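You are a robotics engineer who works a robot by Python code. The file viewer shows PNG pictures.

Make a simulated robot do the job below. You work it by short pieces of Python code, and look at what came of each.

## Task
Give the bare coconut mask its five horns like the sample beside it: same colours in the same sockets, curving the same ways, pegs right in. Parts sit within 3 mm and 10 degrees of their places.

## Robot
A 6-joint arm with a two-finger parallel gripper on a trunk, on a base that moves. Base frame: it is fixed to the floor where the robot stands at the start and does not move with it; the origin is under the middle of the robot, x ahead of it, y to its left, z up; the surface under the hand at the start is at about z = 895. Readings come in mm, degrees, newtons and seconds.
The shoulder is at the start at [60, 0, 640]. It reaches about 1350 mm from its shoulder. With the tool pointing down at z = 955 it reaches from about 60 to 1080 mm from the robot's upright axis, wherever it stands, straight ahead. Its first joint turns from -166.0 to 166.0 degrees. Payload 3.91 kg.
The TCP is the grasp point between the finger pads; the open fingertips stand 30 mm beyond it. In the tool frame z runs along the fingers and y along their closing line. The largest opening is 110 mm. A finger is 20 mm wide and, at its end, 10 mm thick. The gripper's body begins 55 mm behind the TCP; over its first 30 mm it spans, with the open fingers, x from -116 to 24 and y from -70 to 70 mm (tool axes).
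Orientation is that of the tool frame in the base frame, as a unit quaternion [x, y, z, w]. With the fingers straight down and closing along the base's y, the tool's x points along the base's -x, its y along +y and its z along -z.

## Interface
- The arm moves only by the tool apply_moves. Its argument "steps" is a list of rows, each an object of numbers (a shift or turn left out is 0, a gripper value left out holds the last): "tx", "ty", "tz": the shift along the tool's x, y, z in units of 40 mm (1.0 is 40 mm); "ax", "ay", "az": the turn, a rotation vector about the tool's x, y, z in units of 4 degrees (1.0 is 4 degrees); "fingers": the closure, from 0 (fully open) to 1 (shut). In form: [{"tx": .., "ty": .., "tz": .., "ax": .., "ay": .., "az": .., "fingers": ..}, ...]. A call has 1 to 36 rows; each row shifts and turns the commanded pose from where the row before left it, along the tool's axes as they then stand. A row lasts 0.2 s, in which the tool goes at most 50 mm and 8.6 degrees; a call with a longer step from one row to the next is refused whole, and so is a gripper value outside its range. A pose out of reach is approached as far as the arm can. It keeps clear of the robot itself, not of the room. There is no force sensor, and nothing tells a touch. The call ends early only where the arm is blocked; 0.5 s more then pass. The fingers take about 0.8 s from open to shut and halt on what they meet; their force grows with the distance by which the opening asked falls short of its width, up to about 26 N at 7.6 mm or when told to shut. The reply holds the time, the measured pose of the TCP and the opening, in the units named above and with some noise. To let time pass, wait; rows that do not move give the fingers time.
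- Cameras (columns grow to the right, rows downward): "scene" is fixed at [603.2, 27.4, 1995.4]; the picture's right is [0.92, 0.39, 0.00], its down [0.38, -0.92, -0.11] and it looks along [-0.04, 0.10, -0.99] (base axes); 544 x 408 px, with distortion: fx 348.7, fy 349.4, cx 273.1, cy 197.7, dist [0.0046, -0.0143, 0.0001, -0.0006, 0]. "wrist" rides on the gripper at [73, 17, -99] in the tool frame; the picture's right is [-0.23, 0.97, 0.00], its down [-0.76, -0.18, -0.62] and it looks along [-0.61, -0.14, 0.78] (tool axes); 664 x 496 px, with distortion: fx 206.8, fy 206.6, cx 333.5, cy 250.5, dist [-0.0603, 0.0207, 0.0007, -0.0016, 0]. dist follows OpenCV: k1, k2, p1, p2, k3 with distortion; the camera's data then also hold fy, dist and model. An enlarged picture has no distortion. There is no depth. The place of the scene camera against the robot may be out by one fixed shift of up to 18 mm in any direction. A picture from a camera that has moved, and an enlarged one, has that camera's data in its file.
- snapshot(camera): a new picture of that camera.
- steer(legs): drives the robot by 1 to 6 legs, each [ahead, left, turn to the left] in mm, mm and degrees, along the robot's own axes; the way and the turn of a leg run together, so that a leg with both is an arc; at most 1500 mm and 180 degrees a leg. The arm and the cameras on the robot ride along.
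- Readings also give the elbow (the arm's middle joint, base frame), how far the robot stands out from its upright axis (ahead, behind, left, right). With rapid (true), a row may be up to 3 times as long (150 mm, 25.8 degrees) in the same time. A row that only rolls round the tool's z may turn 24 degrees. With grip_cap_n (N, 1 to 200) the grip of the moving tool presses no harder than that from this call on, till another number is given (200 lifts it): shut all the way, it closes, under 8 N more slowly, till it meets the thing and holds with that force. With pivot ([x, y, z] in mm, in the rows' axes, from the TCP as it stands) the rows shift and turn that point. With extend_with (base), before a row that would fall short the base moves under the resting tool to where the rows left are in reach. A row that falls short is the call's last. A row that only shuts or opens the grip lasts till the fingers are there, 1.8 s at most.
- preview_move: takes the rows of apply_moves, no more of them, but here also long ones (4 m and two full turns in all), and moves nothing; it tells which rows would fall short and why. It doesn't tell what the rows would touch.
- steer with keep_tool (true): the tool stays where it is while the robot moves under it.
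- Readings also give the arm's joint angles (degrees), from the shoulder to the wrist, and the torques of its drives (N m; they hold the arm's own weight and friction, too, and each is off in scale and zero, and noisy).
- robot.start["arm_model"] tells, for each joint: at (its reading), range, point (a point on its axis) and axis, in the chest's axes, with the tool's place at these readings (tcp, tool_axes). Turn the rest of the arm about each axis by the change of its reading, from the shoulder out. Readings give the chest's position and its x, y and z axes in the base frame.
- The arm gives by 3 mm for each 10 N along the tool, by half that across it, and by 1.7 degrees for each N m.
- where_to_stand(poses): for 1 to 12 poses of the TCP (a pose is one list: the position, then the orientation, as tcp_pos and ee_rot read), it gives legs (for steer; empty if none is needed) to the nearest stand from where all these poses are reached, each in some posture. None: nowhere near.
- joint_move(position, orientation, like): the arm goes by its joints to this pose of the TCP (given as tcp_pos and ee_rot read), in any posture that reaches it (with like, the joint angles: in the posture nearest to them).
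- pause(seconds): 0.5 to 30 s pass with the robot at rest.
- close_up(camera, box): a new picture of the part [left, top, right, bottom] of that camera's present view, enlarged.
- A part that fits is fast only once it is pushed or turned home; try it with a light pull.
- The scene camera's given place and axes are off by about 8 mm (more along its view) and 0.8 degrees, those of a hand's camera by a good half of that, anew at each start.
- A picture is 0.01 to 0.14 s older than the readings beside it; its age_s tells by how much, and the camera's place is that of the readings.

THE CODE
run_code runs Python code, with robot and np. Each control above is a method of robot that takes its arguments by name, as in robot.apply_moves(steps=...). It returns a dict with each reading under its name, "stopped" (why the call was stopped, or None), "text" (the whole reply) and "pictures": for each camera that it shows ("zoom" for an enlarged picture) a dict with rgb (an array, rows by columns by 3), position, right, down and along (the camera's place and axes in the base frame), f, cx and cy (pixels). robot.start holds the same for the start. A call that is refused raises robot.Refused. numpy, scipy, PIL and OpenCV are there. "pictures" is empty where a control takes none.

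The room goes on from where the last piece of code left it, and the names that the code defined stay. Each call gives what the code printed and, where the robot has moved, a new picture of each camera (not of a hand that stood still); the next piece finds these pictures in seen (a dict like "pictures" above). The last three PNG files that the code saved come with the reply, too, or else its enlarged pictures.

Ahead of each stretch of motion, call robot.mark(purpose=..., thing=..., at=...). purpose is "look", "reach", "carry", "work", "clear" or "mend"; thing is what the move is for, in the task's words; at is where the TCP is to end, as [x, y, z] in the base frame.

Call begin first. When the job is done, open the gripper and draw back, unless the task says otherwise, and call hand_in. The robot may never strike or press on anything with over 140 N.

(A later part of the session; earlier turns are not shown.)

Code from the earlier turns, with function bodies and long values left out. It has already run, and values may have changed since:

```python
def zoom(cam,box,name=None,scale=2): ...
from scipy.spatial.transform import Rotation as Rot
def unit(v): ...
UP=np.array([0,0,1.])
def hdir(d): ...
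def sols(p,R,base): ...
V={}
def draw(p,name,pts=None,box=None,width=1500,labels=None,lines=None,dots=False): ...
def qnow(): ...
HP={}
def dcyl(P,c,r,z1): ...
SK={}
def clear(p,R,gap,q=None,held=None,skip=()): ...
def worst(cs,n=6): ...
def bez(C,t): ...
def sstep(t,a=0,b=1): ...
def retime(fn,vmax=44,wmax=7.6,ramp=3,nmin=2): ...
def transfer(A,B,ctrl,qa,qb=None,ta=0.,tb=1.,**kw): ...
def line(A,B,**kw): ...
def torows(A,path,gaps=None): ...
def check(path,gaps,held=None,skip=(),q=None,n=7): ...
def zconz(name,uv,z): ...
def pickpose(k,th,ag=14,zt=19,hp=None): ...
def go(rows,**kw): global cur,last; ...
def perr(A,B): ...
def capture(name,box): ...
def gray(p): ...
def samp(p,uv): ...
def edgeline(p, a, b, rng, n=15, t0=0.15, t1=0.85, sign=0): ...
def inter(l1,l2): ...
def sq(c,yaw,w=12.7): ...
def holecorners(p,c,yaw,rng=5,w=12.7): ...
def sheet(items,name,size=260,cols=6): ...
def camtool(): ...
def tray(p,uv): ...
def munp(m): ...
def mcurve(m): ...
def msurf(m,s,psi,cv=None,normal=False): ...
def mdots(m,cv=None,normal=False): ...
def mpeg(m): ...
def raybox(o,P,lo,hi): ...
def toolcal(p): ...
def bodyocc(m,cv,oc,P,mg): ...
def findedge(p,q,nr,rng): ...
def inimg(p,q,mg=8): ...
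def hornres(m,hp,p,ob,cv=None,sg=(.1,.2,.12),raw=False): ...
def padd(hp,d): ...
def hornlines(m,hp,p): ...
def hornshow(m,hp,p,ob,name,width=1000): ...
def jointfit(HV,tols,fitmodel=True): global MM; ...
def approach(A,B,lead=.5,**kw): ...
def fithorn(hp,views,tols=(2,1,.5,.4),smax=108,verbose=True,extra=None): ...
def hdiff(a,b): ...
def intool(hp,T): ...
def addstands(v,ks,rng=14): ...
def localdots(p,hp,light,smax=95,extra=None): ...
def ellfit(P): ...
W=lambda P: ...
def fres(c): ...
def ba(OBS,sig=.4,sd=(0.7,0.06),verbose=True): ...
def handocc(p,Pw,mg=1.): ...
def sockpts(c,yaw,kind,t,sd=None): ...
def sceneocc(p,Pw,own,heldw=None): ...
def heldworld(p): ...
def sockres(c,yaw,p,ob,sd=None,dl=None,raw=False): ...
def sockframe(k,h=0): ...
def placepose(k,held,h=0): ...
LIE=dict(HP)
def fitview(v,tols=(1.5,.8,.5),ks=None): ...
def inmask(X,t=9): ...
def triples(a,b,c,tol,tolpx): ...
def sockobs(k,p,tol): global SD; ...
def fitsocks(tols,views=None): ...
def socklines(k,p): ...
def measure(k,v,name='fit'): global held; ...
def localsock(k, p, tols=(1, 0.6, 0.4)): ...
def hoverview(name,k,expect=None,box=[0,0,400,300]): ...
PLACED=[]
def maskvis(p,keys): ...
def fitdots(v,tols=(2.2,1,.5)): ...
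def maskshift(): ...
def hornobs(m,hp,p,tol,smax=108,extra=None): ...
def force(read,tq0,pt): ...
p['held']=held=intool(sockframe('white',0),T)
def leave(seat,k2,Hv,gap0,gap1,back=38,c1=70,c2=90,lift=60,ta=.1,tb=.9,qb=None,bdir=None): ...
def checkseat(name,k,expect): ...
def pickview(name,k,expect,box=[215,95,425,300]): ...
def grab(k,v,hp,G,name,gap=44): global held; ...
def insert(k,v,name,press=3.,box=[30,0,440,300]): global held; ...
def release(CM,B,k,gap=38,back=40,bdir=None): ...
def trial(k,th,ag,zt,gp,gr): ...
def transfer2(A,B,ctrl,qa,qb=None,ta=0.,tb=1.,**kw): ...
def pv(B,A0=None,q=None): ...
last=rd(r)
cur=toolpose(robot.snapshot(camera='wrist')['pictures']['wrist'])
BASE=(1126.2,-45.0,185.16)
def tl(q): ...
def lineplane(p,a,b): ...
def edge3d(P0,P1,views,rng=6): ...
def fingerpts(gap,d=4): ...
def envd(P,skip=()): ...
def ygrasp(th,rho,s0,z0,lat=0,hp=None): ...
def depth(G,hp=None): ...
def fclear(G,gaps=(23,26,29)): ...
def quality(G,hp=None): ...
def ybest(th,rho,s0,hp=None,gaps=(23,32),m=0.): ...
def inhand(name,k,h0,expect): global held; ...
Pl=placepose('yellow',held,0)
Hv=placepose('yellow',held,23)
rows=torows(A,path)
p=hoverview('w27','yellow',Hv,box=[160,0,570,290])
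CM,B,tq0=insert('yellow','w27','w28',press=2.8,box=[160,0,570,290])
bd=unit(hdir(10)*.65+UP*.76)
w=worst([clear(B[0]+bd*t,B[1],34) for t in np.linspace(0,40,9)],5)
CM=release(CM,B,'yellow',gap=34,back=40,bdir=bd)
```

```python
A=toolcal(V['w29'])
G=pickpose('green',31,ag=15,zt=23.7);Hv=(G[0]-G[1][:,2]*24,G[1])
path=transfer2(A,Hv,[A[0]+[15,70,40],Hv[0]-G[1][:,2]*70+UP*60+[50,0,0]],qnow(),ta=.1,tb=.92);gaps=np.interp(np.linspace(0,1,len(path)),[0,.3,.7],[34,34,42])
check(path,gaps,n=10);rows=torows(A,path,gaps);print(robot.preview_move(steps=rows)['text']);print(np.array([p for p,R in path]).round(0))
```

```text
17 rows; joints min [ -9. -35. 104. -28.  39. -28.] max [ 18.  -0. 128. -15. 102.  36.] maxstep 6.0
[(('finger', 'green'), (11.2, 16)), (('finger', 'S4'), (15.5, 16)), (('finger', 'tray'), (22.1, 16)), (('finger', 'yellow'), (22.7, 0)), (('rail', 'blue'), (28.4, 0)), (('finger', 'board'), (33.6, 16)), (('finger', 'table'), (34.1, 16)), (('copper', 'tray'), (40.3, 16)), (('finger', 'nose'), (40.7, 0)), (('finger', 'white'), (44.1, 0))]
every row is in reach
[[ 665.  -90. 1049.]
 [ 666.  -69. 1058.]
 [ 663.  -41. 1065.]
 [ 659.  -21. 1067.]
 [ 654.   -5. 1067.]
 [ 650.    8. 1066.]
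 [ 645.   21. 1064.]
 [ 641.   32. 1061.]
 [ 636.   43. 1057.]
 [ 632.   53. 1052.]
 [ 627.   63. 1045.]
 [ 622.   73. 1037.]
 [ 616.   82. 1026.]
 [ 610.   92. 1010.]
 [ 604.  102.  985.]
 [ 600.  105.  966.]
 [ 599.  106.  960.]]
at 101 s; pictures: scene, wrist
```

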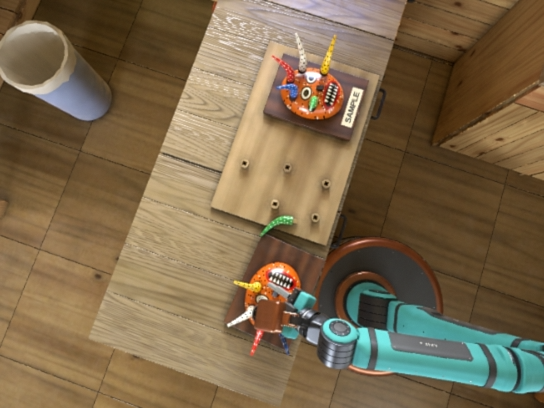

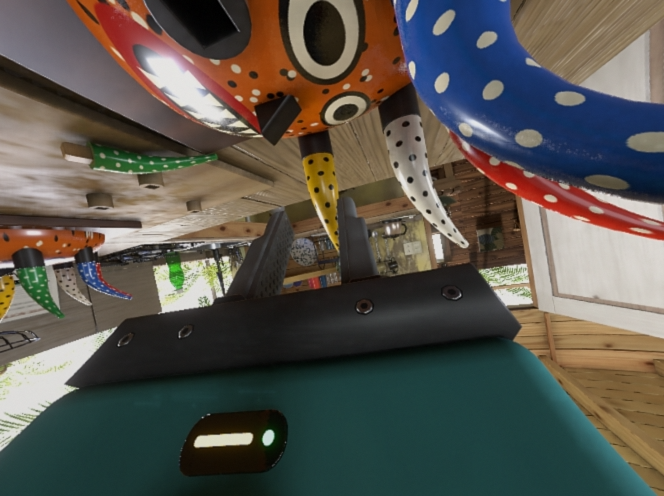

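```python
robot.mark(purpose='reach',thing='green horn',at=G[0].round(1).tolist())
go(rows);print(perr(cur,Hv))
hp=pickview('w30','green',Hv)
```

```text
time_s: 105.4
tcp_pos: [599.1, 106.1, 960.6]
ee_rot: [0.955, 0.134, 0.263, -0.037]
finger_gap: 42.1
joint angles: [17.9, -0.6, 0.0, 105.3, -14.4, 102.3, -28.3]
joint torques: [0.55, -24.5, 0.38, -21.58, -0.49, 0.84, -0.02]
elbow: [1031.9, -43.9, 1232.5]
joints allow a turn about the tool's z of: [190.0, -130.0]
robot x, y, heading: [1126.6, -44.3, -174.7]
stands out: [677.0, 305.0, 305.0, 305.0]
chest position: [1066.1, -51.5, 638.3]
chest axes: [[-0.9959, -0.09, -0.0028], [0.09, -0.9959, 0.0006], [-0.0028, 0.0004, 1.0]]
(array([0.44, 0.47, 1.3 ]), array([-0.07,  0.38, -0.21]))
  w30 [(14, 0.04), (73, 0.05), (29, 0.03)]
  sd [0.05 0.2  0.05 0.32 0.1  0.37]
  horn vs known (array([ 0.85, -0.49, -0.22]), array([-0.01, -0.19, -0.11]))
at 105 s; pictures: scene, wrist, fit.png
```

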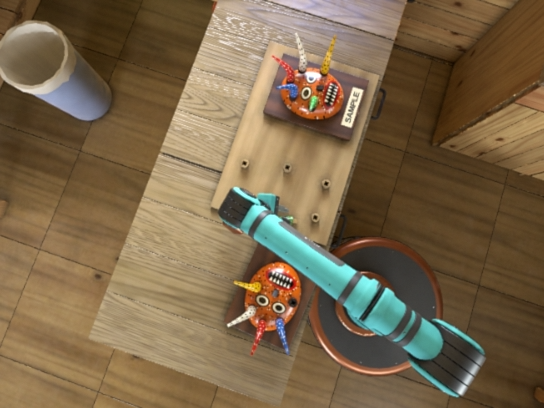

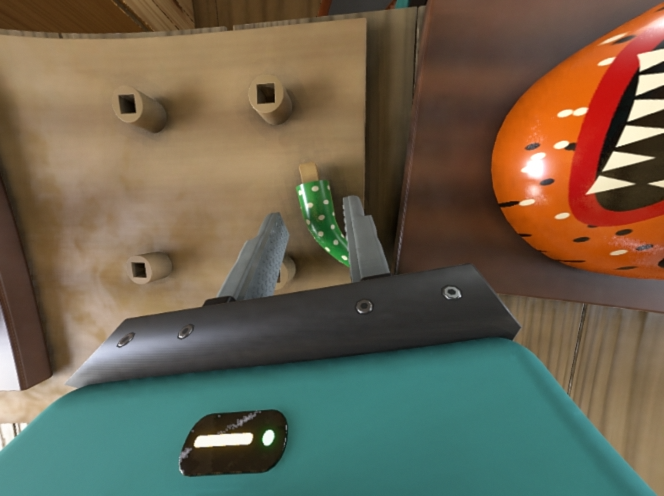

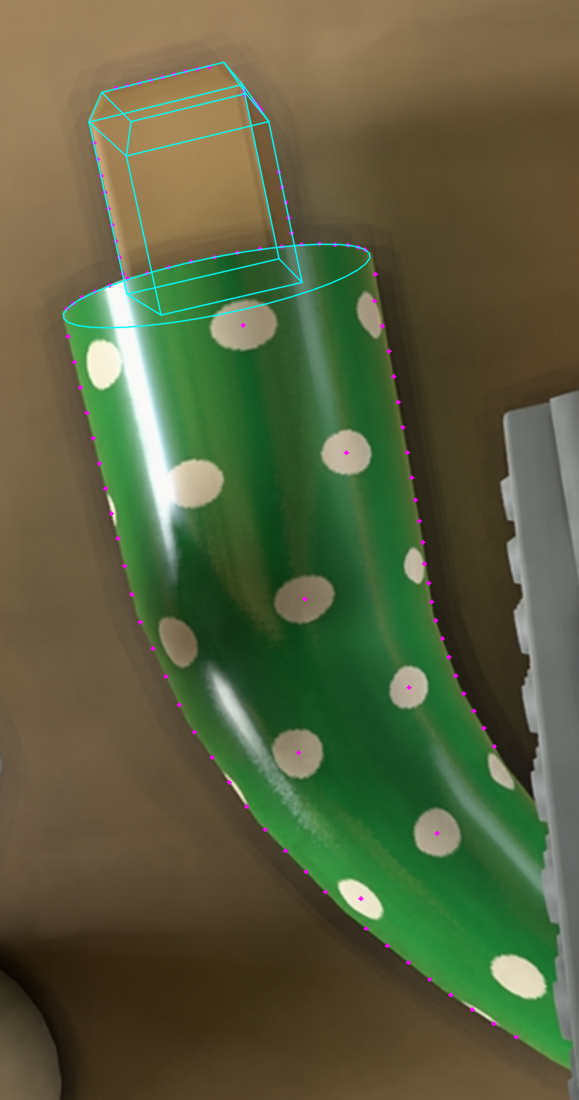

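```python
G=pickpose('green',31,ag=15,zt=23.7,hp=hp);off=hp[0]-HP['green'][0]
grab('green','w30',hp,G,'w31',gap=42)
LIE['green']=HP.pop('green')
Pl=placepose('green',held,0);print(Pl[0],sols(*Pl,BASE)[0].round(0),worst([clear(*Pl,38,sols(*Pl,BASE)[0])],6))
A=(G[0]-off,G[1]);Hv=placepose('green',held,23)
path=transfer2(A,Hv,[A[0]+UP*130,Hv[0]+UP*60+[0,50,0]],qnow(),ta=.1,tb=.92)
check(path,24,held=held,n=10);rows=torows(A,path);print(robot.preview_move(steps=rows+torows(Hv,[placepose('green',held,-4)]))['text'])
```

```text
5 rows; joints min [ 18.  -1. 106. -15. 100. -28.] max [ 18.  -0. 108. -14. 102. -28.] maxstep 1.0
[(('finger', 'tray'), (1.2, 4)), (('finger', 'green'), (8.1, 4)), (('finger', 'table'), (13.2, 4))]
time_s: 107.1
tcp_pos: [611.0, 107.0, 938.6]
ee_rot: [0.954, 0.133, 0.267, -0.037]
finger_gap: 23.5
joint angles: [18.3, -1.1, 0.0, 108.3, -14.8, 100.3, -28.1]
joint torques: [-0.4, -23.27, 0.55, -21.35, -0.46, 0.88, 0.03]
elbow: [1035.7, -43.4, 1234.2]
joints allow a turn about the tool's z of: [200.0, -140.0]
robot x, y, heading: [1126.6, -44.3, -174.7]
stands out: [666.0, 305.0, 305.0, 305.0]
chest position: [1066.1, -51.4, 638.3]
chest axes: [[-0.9959, -0.09, -0.0028], [0.09, -0.9959, 0.0006], [-0.0028, 0.0004, 1.0]]
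  w31 [(10, 0.05), (32, 0.03), (35, 0.05)]
  sd [0.08 0.29 0.08 0.45 0.19 0.42]
  held [13.18  0.1  31.43] grip point [ 0.2  -0.06 23.92] vs plan (array([0.15, 0.1 , 0.31]), array([-0.92, -0.43,  0.17]))
[ 725.65  -80.09 1005.22] [  29.  -21.  127.   54.  101. -116.] [(('finger', 'sock_green'), (6.3, 0)), (('finger', 'nose'), (14.0, 0)), (('finger', 'mask'), (14.3, 0)), (('finger', 'blue'), (43.0, 0)), (('finger', 'sock_blue'), (47.0, 0)), (('rail', 'mask'), (56.0, 0))]
20 rows; joints min [  18.  -22.  104.  -15.  100. -114.] max [ 33.  -1. 124.  55. 102. -28.] maxstep 5.6
[(('held', 'tray'), (7.8, 0)), (('held', 'sock_green'), (8.0, 19)), (('finger', 'tray'), (9.5, 0)), (('held', 'board'), (9.9, 0)), (('held', 'table'), (19.8, 0)), (('finger', 'S4'), (21.4, 0)), (('finger', 'table'), (21.5, 0)), (('held', 'mask'), (25.6, 19)), (('finger', 'sock_green'), (26.3, 19)), (('held', 'S4'), (29.1, 0))]
every row is in reach
at 107 s; pictures: scene, wrist, fit.png
```

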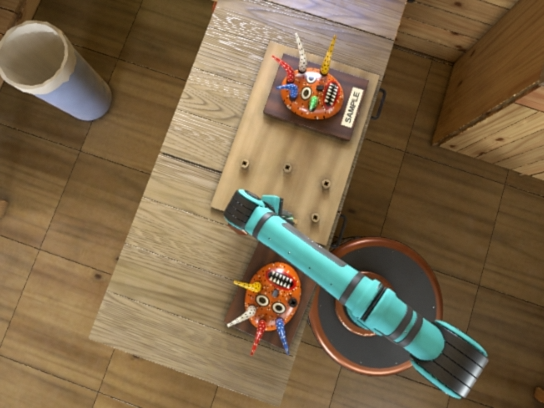

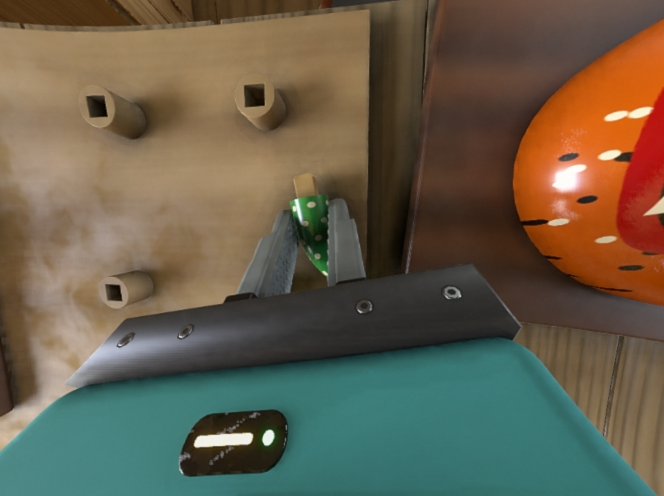

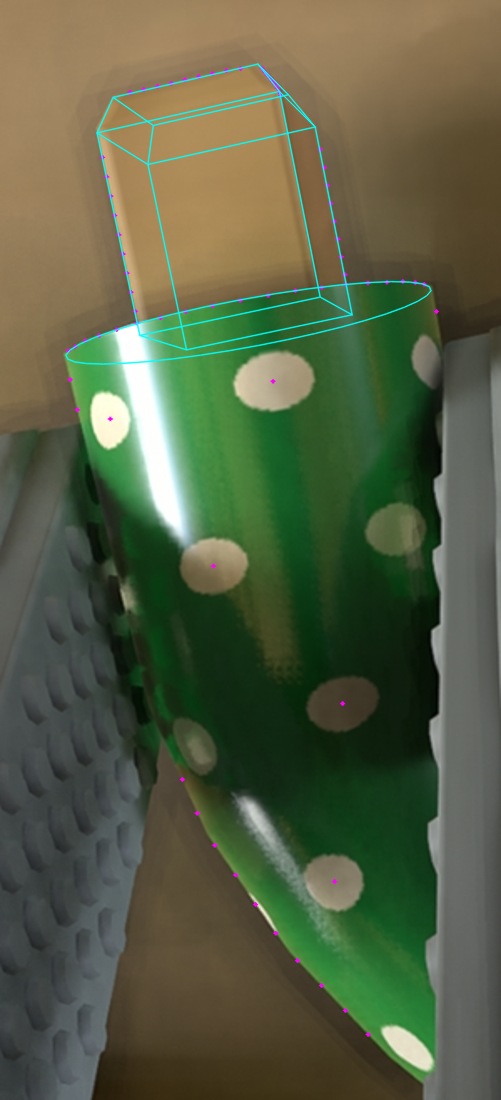

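```python
robot.mark(purpose='carry',thing='green horn',at=Pl[0].round(1).tolist())
go(rows);print(perr(cur,Hv))
p=hoverview('w32','green',Hv,box=[30,0,440,290])
draw(p,'w32',dots=True,lines=sum([socklines(k,p) for k in SK],[]))
rel=measure('green','w32')
localsock('green',p);rel=measure('green','w32')
```

```text
time_s: 112.3
tcp_pos: [726.7, -80.8, 1028.5]
ee_rot: [0.615, 0.611, -0.357, 0.349]
finger_gap: 23.5
joint angles: [28.8, -21.6, 0.0, 124.4, 54.8, 102.5, -113.5]
joint torques: [-0.11, -1.64, 0.28, -22.06, 0.83, 0.79, 0.04]
elbow: [1230.5, -123.3, 1205.8]
joints allow a turn about the tool's z of: [270.0, -40.0]
robot x, y, heading: [1126.6, -44.3, -174.7]
stands out: [454.0, 305.0, 305.0, 305.0]
chest position: [1067.2, -50.8, 639.7]
chest axes: [[-0.9959, -0.09, -0.0011], [0.09, -0.9959, 0.0], [-0.0011, -0.0001, 1.0]]
(array([ 2.19, -0.58,  0.5 ]), array([ 0.02, -0.28,  0.12]))
  w32 dl [-1.5   0.79 -0.36  0.01 -0.01 -0.01] dots {np.str_('m1'): 0.4, np.str_('m76'): 0.3, np.str_('m77'): 0.4, np.str_('m78'): 0.5, np.str_('m80'): 0.3, np.str_('m81'): 0.5, np.str_('m82'): 0.4, np.str_('m83'): 0.1, np.str_('m84'): 1.0, np.str_('m86'): 0.2, np.str_('m88'): 0.2, np.str_('m89'): 1.4, np.str_('m92'): 3.4, np.str_('m93'): 0.6} sd [0.13 0.12 0.17]
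  w32 [(10, 0.02), (31, 0.04), (35, 0.01)]
  sd [0.07 0.26 0.07 0.4  0.16 0.38]
  held [13.19  0.12 31.56] change (array([0.  , 0.02, 0.13]), array([-0.21,  0.23,  0.03]))
  in socket frame: base [ 0.85  0.13 23.03] peg tip [0.96 0.2  8.03] turn [ 0.26 -0.42  0.27]
  local socket shift [ 0.04  0.02 -0.1 ] [12.79 13.66]
  w32 [(10, 0.02), (31, 0.04), (35, 0.01)]
  sd [0.07 0.26 0.07 0.4  0.16 0.38]
  held [13.19  0.12 31.56] change (array([-0.,  0., -0.]), array([ 0.  , -0.01, -0.  ]))
  in socket frame: base [ 0.89  0.16 22.93] peg tip [1.   0.22 7.93] turn [ 0.26 -0.42  0.27]
at 112 s; pictures: scene, wrist, w32.png, fit.png
```

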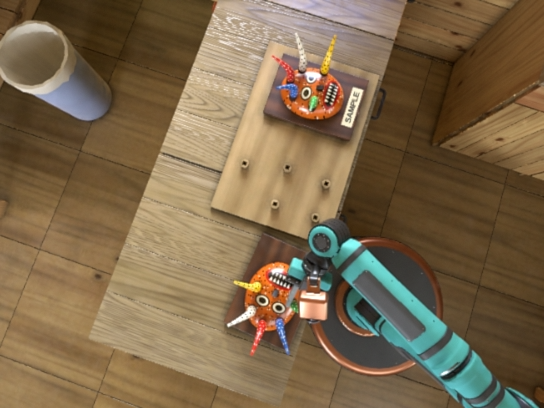

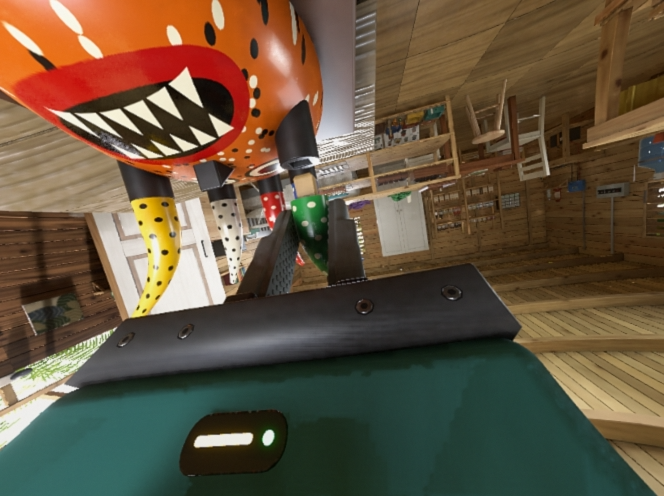

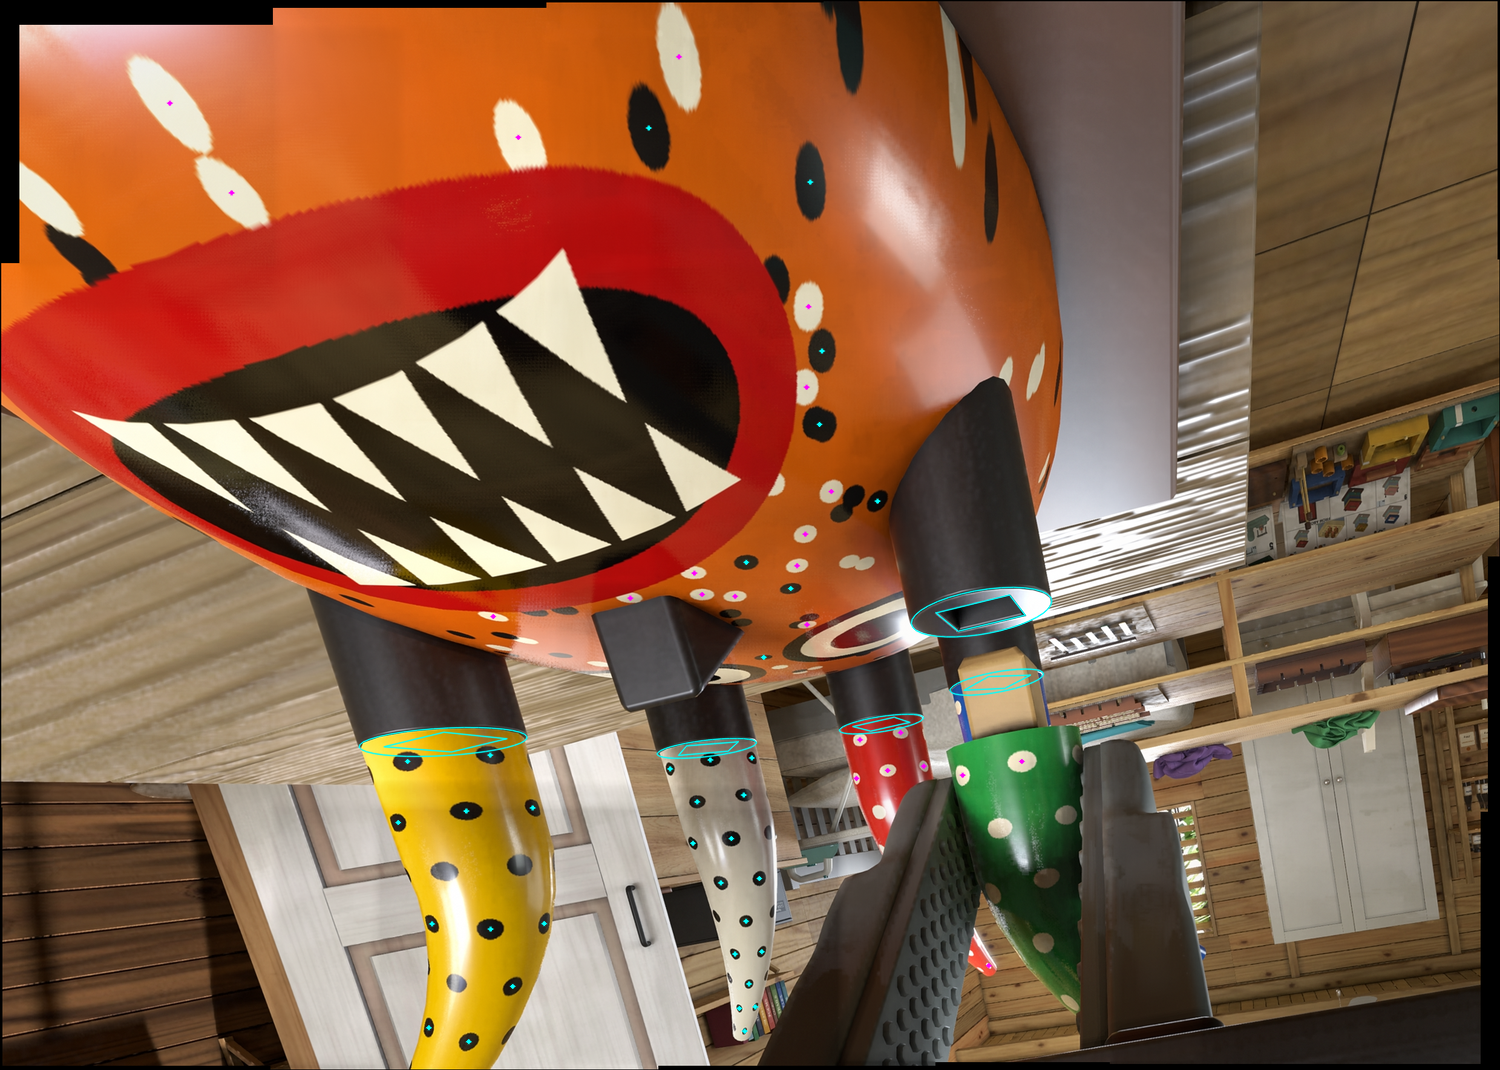

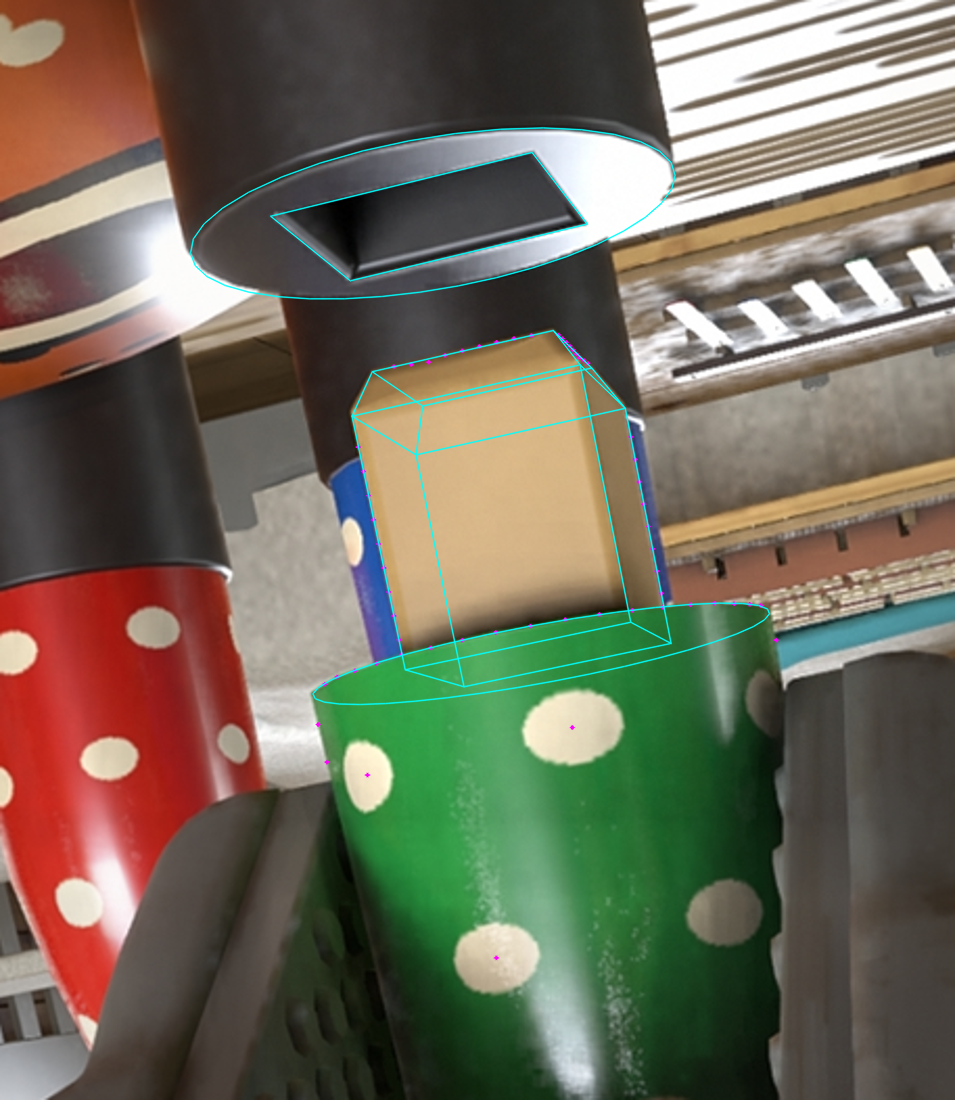

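```python
CM,B,tq0=insert('green','w32','w33',press=3.2,box=[30,0,440,290])
```

```text
time_s: 114.2
tcp_pos: [726.6, -80.3, 1006.1]
ee_rot: [0.614, 0.607, -0.364, 0.348]
finger_gap: 23.4
joint angles: [29.1, -21.2, 0.0, 126.8, 55.0, 100.7, -116.0]
joint torques: [1.08, 2.29, 0.19, -15.47, -1.47, -0.15, 0.05]
elbow: [1228.8, -121.8, 1208.0]
joints allow a turn about the tool's z of: [280.0, -50.0]
robot x, y, heading: [1126.6, -44.3, -174.7]
stands out: [455.0, 305.0, 305.0, 305.0]
chest position: [1067.5, -50.9, 639.8]
chest axes: [[-0.9959, -0.0901, -0.0008], [0.0901, -0.9959, -0.0002], [-0.0007, -0.0002, 1.0]]
(array([ 0.41, -0.24, -1.28]), array([-0.22, -0.04, -0.12])) (array([-0.53, -0.19, 13.03]), array([ 1.15,  0.25,  0.43,  0.1 ,  0.04, -0.02]))
  w33 dl [-0.86  0.32  1.27 -0.01  0.02 -0.01] dots {np.str_('m76'): 0.3, np.str_('m77'): 0.7, np.str_('m80'): 0.2, np.str_('m81'): 0.2, np.str_('m82'): 0.4, np.str_('m83'): 0.2, np.str_('m84'): 0.5, np.str_('m86'): 0.7, np.str_('m88'): 0.2, np.str_('m89'): 2.0, np.str_('m92'): 2.7, np.str_('m93'): 0.5} sd [0.14 0.15 0.16]
  w33 [(8, 0.03), (32, 0.05), (0, None)]
  sd [0.2  0.48 0.12 0.82 0.29 0.81]
  held [13.19  0.1  31.55] change (array([ 0.01, -0.01, -0.  ]), array([ 0.14, -0.  ,  0.1 ]))
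  in socket frame: base [-0.53 -0.02  0.09] peg tip [ -0.52  -0.08 -14.91] turn [-0.24 -0.04 -0.3 ]
at 114 s; pictures: scene, wrist, fit.png
```

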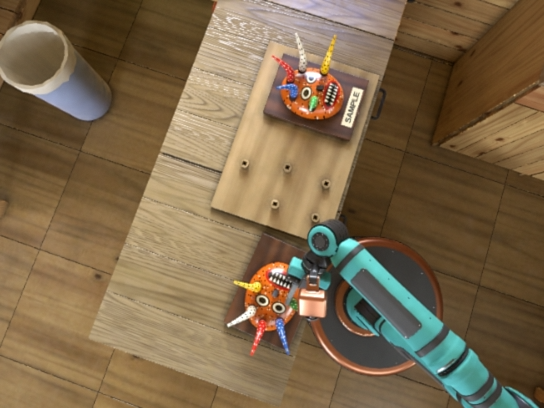

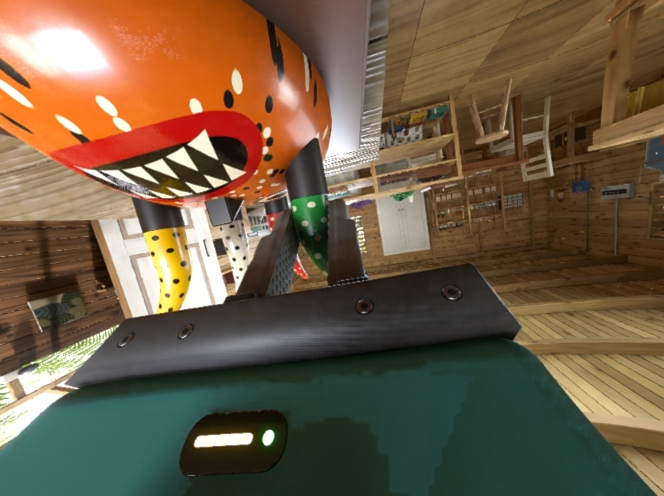

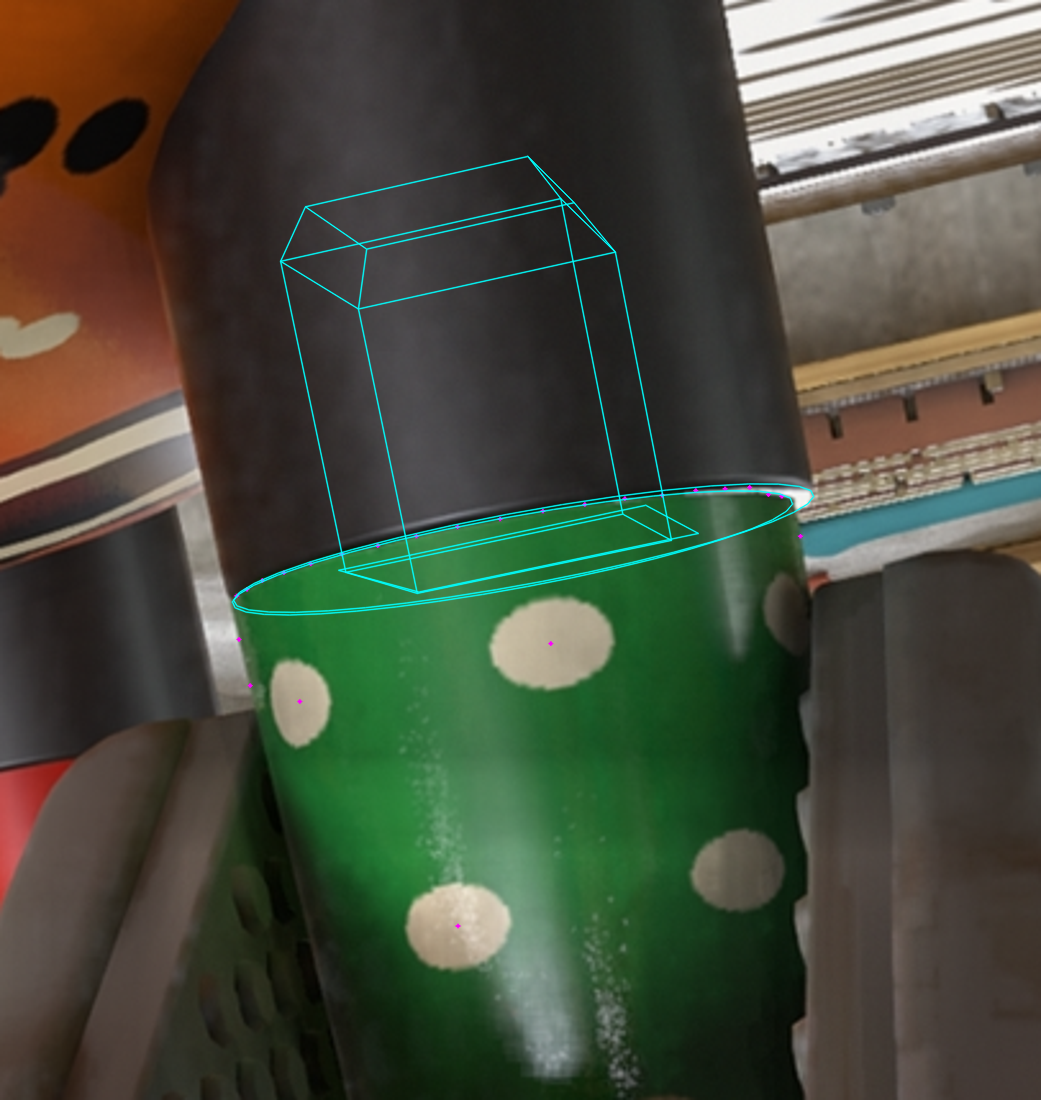

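```python
HP['green']=sockframe('green',0)
if 'green' not in PLACED: PLACED.append('green')
seat=(B[0]-UP*.6,B[1]);d=-seat[1][:,2]
def pth(ss,ups,tilts):
    return [(seat[0]+d*s+UP*u, seat[1]@Rot.from_rotvec([0,np.radians(t),0]).as_matrix()) for s,u,t in zip(ss,ups,tilts)]
ss=[5,17,36,60,85,107,123,132,135];ups=[0,0,0,2,7,15,24,30,32]
gaps=[38,38,38,50,75,100,110,110,110]
for sg in (0,1,-1):
    tl=np.array([0,0,0,0,2,5,8,10,10.5])*sg
    P=pth(ss,ups,tl)
    print(sg,P[-1][0],P[-1][1][:,2])
    try: check([seat]+P,[38]+gaps,n=8)
    except Exception as e: print('fail',repr(e))
print(robot.start['arm_model'])
```

```text
0 [ 728.49   37.19 1103.79] [-0.02 -0.87 -0.5 ]
10 rows; joints min [  29.  -21.  113.   51.  101. -118.] max [  43.  -16.  127.   55.  117. -116.] maxstep 3.0
[(('finger', 'sock_green'), (6.1, 0)), (('finger', 'green'), (6.8, 1)), (('finger', 'mask'), (13.9, 0)), (('finger', 'nose'), (14.0, 0)), (('copper', 'green'), (41.4, 0)), (('finger', 'blue'), (43.2, 0)), (('finger', 'sock_blue'), (47.0, 0)), (('rail', 'green'), (50.3, 0))]
1 [ 728.49   37.19 1103.79] [-0.02 -0.76 -0.65]
10 rows; joints min [  29.  -21.  111.   43.  101. -118.] max [  41.  -17.  127.   55.  113. -116.] maxstep 3.3
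[(('finger', 'sock_green'), (6.1, 0)), (('finger', 'green'), (6.8, 1)), (('finger', 'mask'), (13.9, 0)), (('finger', 'nose'), (14.0, 0)), (('copper', 'green'), (41.4, 0)), (('finger', 'blue'), (43.2, 0)), (('finger', 'sock_blue'), (47.0, 0)), (('rail', 'green'), (50.3, 0))]
-1 [ 728.49   37.19 1103.79] [-0.02 -0.94 -0.33]
10 rows; joints min [  29.  -21.  115.   52.  101. -118.] max [  45.  -15.  127.   60.  121. -116.] maxstep 4.0
[(('finger', 'sock_green'), (6.1, 0)), (('finger', 'green'), (6.8, 1)), (('finger', 'mask'), (13.9, 0)), (('finger', 'nose'), (14.0, 0)), (('copper', 'green'), (41.4, 0)), (('finger', 'blue'), (43.2, 0)), (('finger', 'sock_blue'), (47.0, 0)), (('rail', 'green'), (50.3, 0))]
{'at': [27.05, -4.72, 0.0, 88.77, 0.04, 95.83, -27.04], 'range': [[-164.0, 164.0], [-84.0, 118.0], [0.0, 0.0], [2.0, 147.0], [-164.0, 164.0], [-115.0, 115.0], [-172.0, 172.0]], 'point': [[-1.2, 0.4, -149.3], [-1.5, 0.5, 0.7], [-15.0, 7.3, 177.9], [-5.4, 2.2, 595.3], [145.3, -74.8, 659.8], [474.8, -243.1, 699.4], [475.1, -243.2, 629.4]], 'axis': [[0.0024, -0.0007, -1.0], [0.4548, 0.8906, 0.0004], [0.0, 0.0, 0.0], [0.4548, 0.8906, 0.0004], [0.8855, -0.4523, 0.1062], [0.4547, 0.8906, 0.0011], [0.0047, -0.0012, -1.0]], 'slides': [False, False, False, False, False, False, False], 'tcp': [475.7, -243.4, 494.4], 'tool_axes': [[-1.0, 0.0002, -0.0047], [0.0002, 1.0, -0.0012], [0.0047, -0.0012, -1.0]]}
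at 114 s; pictures: none, as the robot has not moved
```

```python
def pth2(ss,ups,tilts,yaws,xs):
    return [(seat[0]+d*s+UP*u+np.array([x,0,0]), Rot.from_rotvec([0,0,np.radians(y)]).as_matrix()@seat[1]@Rot.from_rotvec([0,np.radians(t),0]).as_matrix()) for s,u,t,y,x in zip(ss,ups,tilts,yaws,xs)]
ss=[5,17,35,56,76,92,103,109,110];w=np.array([0,0,0,.06,.24,.5,.76,.94,1.])
gaps=[38,38,38,44,66,90,110,110,110]
for U,T,Y,Xs in [(50,20,0,0),(50,20,-10,15),(50,15,-12,25),(40,15,-10,20)]:
    P=pth2(ss,w*U,w*T,w*Y,w*Xs)
    print((U,T,Y,Xs),P[-1][0],P[-1][1][:,2])
    try: check([seat]+P,[38]+gaps,n=4)
    except Exception as e: print('fail',repr(e))
    print([round(min(clear(p,R,g).values()),1) for (p,R),g in zip(P,gaps)])
```

```text
(50, 20, 0, 0) [ 727.98   15.51 1109.34] [-0.02 -0.64 -0.76]
10 rows; joints min [  29.  -21.  109.   37.  101. -117.] max [  37.  -19.  127.   55.  109. -113.] maxstep 4.1
[(('finger', 'sock_green'), (6.1, 0)), (('finger', 'green'), (6.8, 1)), (('finger', 'mask'), (13.9, 0)), (('finger', 'nose'), (14.0, 0))]
[6.8, 7.8, 15.6, 31.9, 50.7, 66.8, 79.2, 87.1, 88.9]
(50, 20, -10, 15) [ 742.98   15.51 1109.34] [-0.13 -0.63 -0.76]
10 rows; joints min [  29.  -23.  111.   38.  101. -117.] max [  39.  -20.  127.   55.  107. -107.] maxstep 3.7
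[(('finger', 'sock_green'), (6.1, 0)), (('finger', 'green'), (6.8, 1)), (('finger', 'mask'), (13.9, 0)), (('finger', 'nose'), (14.0, 0))]
[6.8, 7.8, 15.6, 31.9, 49.7, 63.4, 72.7, 79.3, 80.8]
(50, 15, -12, 25) [ 752.98   15.51 1109.34] [-0.17 -0.69 -0.71]
10 rows; joints min [  29.  -24.  113.   43.  101. -117.] max [  42.  -20.  127.   55.  108. -107.] maxstep 2.9
[(('finger', 'sock_green'), (6.1, 0)), (('finger', 'green'), (6.8, 1)), (('finger', 'mask'), (13.9, 0)), (('finger', 'nose'), (14.0, 0))]
[6.8, 7.8, 15.6, 31.9, 49.6, 62.7, 71.9, 78.7, 80.3]
(40, 15, -10, 20) [ 747.98   15.51 1099.34] [-0.14 -0.69 -0.71]
10 rows; joints min [  29.  -23.  114.   42.  101. -117.] max [  41.  -20.  127.   55.  108. -109.] maxstep 2.6
[(('finger', 'sock_green'), (6.1, 0)), (('finger', 'green'), (6.8, 1)), (('finger', 'mask'), (13.9, 0)), (('finger', 'nose'), (14.0, 0))]
[6.8, 7.8, 15.6, 32.0, 49.9, 63.3, 71.8, 77.4, 78.6]
at 114 s; pictures: none, as the robot has not moved
```

```python
P=pth2(ss,w*50,w*20,w*-10,w*15)
rows=torows(CM,[seat])+[{'fingers':round(1-38/110,4)}]+torows(seat,P,gaps)
print(robot.preview_move(steps=rows)['text'][:400])
robot.mark(purpose='clear',thing='green horn',at=P[-1][0].round(1).tolist())
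r=go(rows);CM=P[-1]
print(r['stopped'],last['tcp_pos'],last['finger_gap'],last['joint angles'])
maskshift()
zoom('scene',[220,250,330,365],'final')
```

```text
every row is in reach
time_s: 117.0
tcp_pos: [743.6, 15.3, 1108.5]
ee_rot: [0.724, 0.599, -0.269, 0.214]
finger_gap: 110.0
joint angles: [38.5, -23.1, 0.0, 111.3, 38.3, 105.1, -106.8]
joint torques: [-0.32, -0.6, 0.54, -21.8, 0.66, 0.48, 0.06]
elbow: [1226.7, -155.2, 1201.6]
joints allow a turn about the tool's z of: [260.0, -40.0]
robot x, y, heading: [1126.6, -44.3, -174.7]
stands out: [448.0, 305.0, 305.0, 305.0]
chest position: [1067.3, -50.8, 639.7]
chest axes: [[-0.9959, -0.09, -0.001], [0.09, -0.9959, -0.0001], [-0.001, -0.0002, 1.0]]
None [743.6, 15.3, 1108.5] 110.0 [38.5, -23.1, 0.0, 111.3, 38.3, 105.1, -106.8]
mask shift 48 [-0.08 -0.15  0.  ] [0.03 0.07 0.  ]
at 117 s; pictures: scene, wrist, final.png
```

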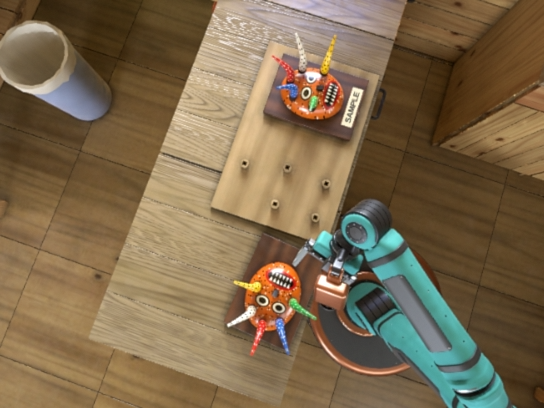

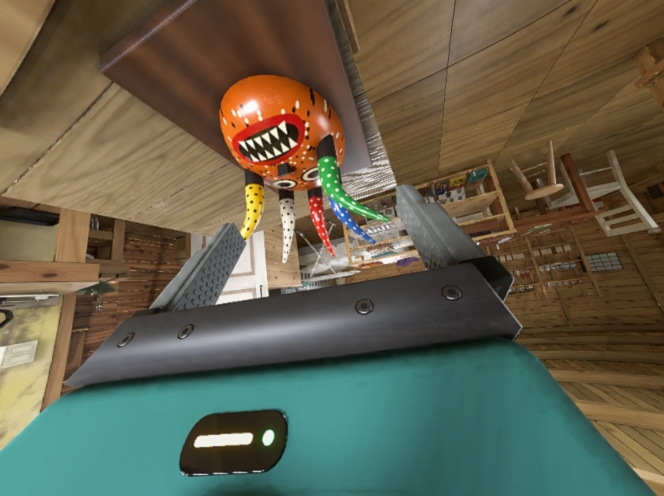

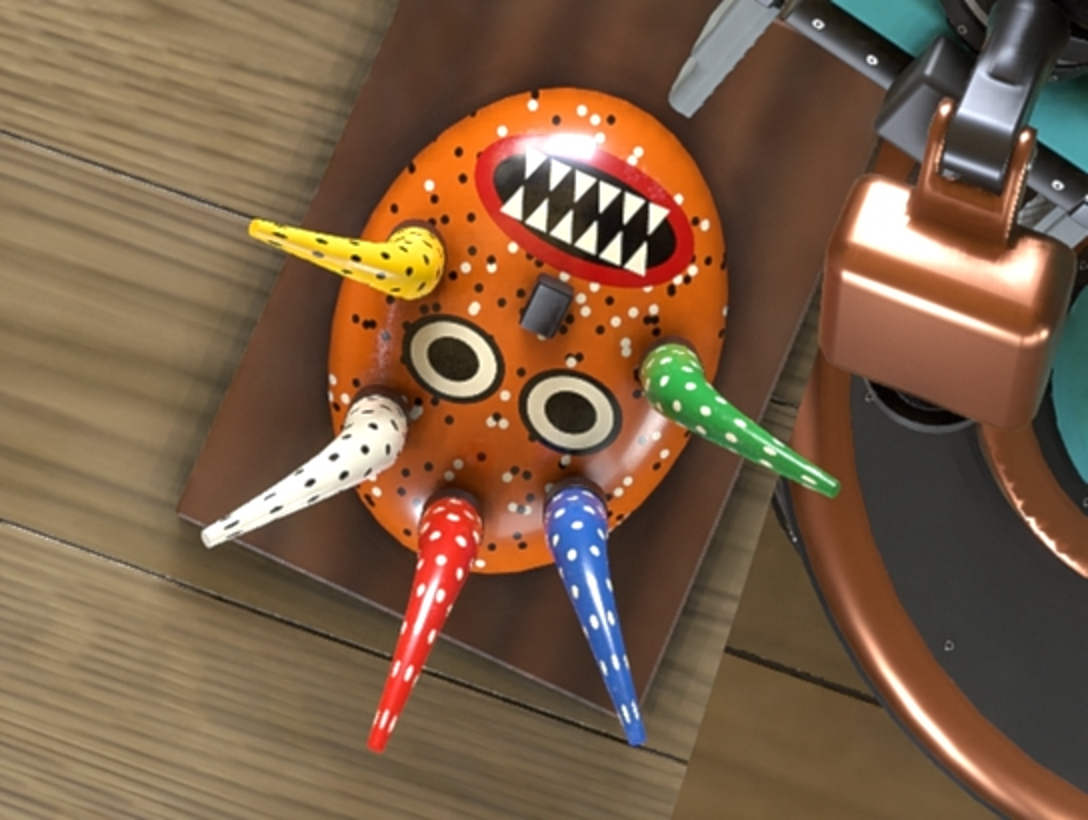

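```python
zoom('scene',[260,25,375,145],'sample_final')
zoom('wrist',[215,120,405,275],'bases_final')
try:
    hp=checkseat('w34','green',CM)
except Exception as e: print('fit failed',repr(e))
```

```text
w34 dl [-1.69  0.87  0.4  -0.04  0.09  0.1 ] dots {np.str_('m0'): 0.5, np.str_('m1'): 0.1, np.str_('m4'): 0.2, np.str_('m5'): 0.1, np.str_('m6'): 0.4, np.str_('m7'): 0.0, np.str_('m8'): 0.8, np.str_('m9'): 0.0, np.str_('m11'): 0.1, np.str_('m12'): 0.1, np.str_('m18'): 0.1, np.str_('m59'): 0.4, np.str_('m61'): 0.2, np.str_('m76'): 0.2, np.str_('m77'): 0.3, np.str_('m78'): 0.2, np.str_('m79'): 0.2, np.str_('m80'): 0.3, np.str_('m81'): 0.3, np.str_('m82'): 0.2, np.str_('m83'): 0.2, np.str_('m84'): 0.5, np.str_('m86'): 0.2, np.str_('m88'): 0.1, np.str_('m89'): 0.6, np.str_('m91'): 0.3, np.str_('m92'): 0.4, np.str_('m93'): 0.0, np.str_('m95'): 1.1, np.str_('m96'): 0.3} sd [0.3  0.19 0.27]
  w34 [(30, 0.03), (123, 0.08), (0, None)]
  sd [0.15 0.4  0.35 0.32 0.07 0.31]
  seated green [-0.68 -0.39 -0.58] [ 0.26 -0.02 -0.39]
at 117 s; pictures: sample_final.png, bases_final.png, fit.png
```

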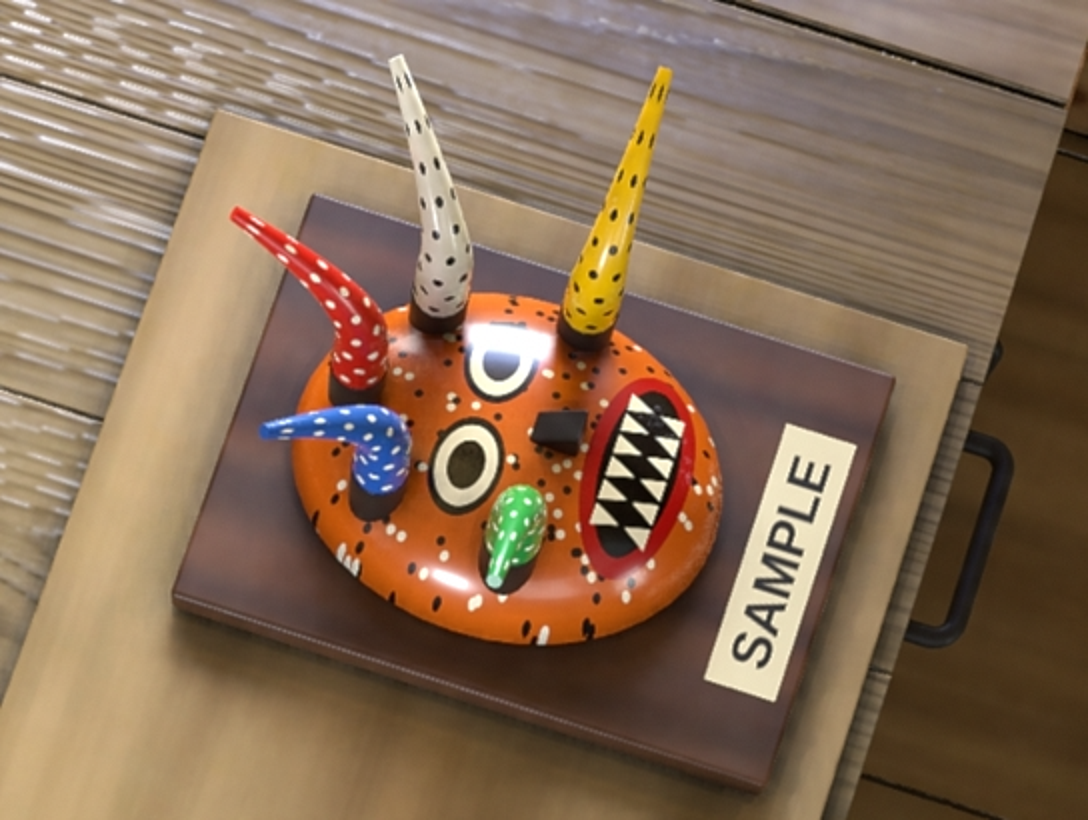

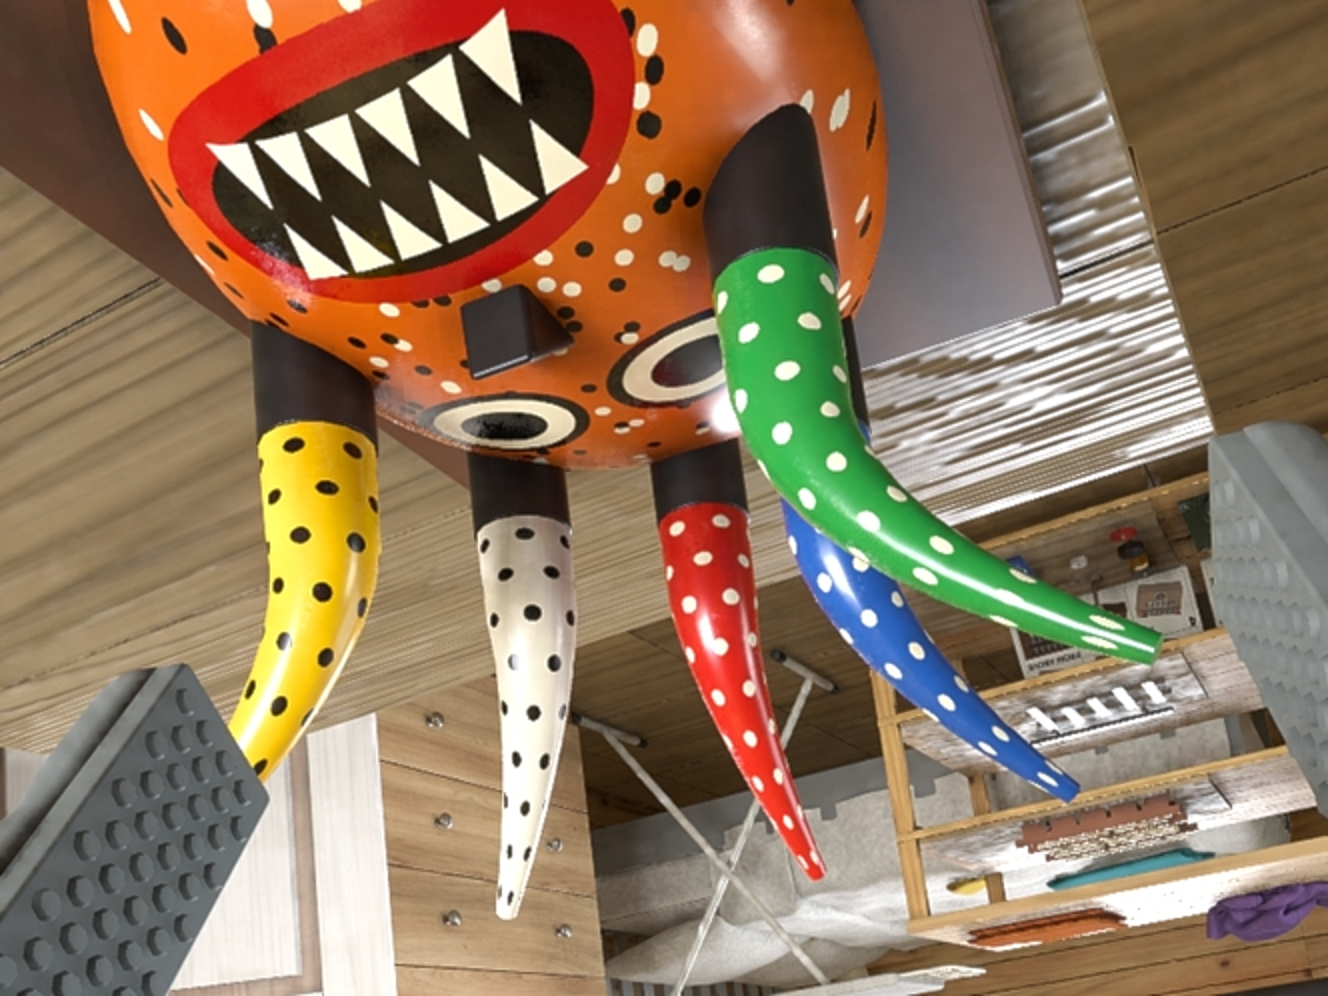

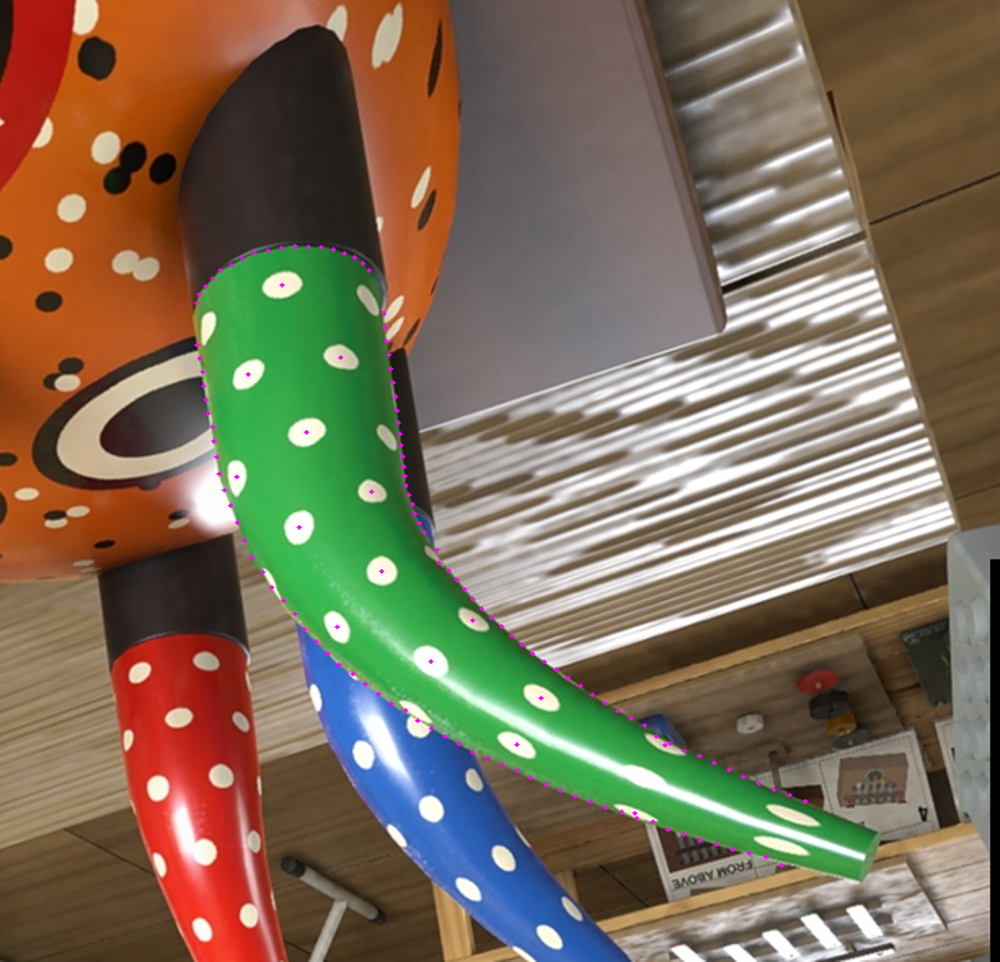

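Request:
hand_in()

```text
Handed in.
```

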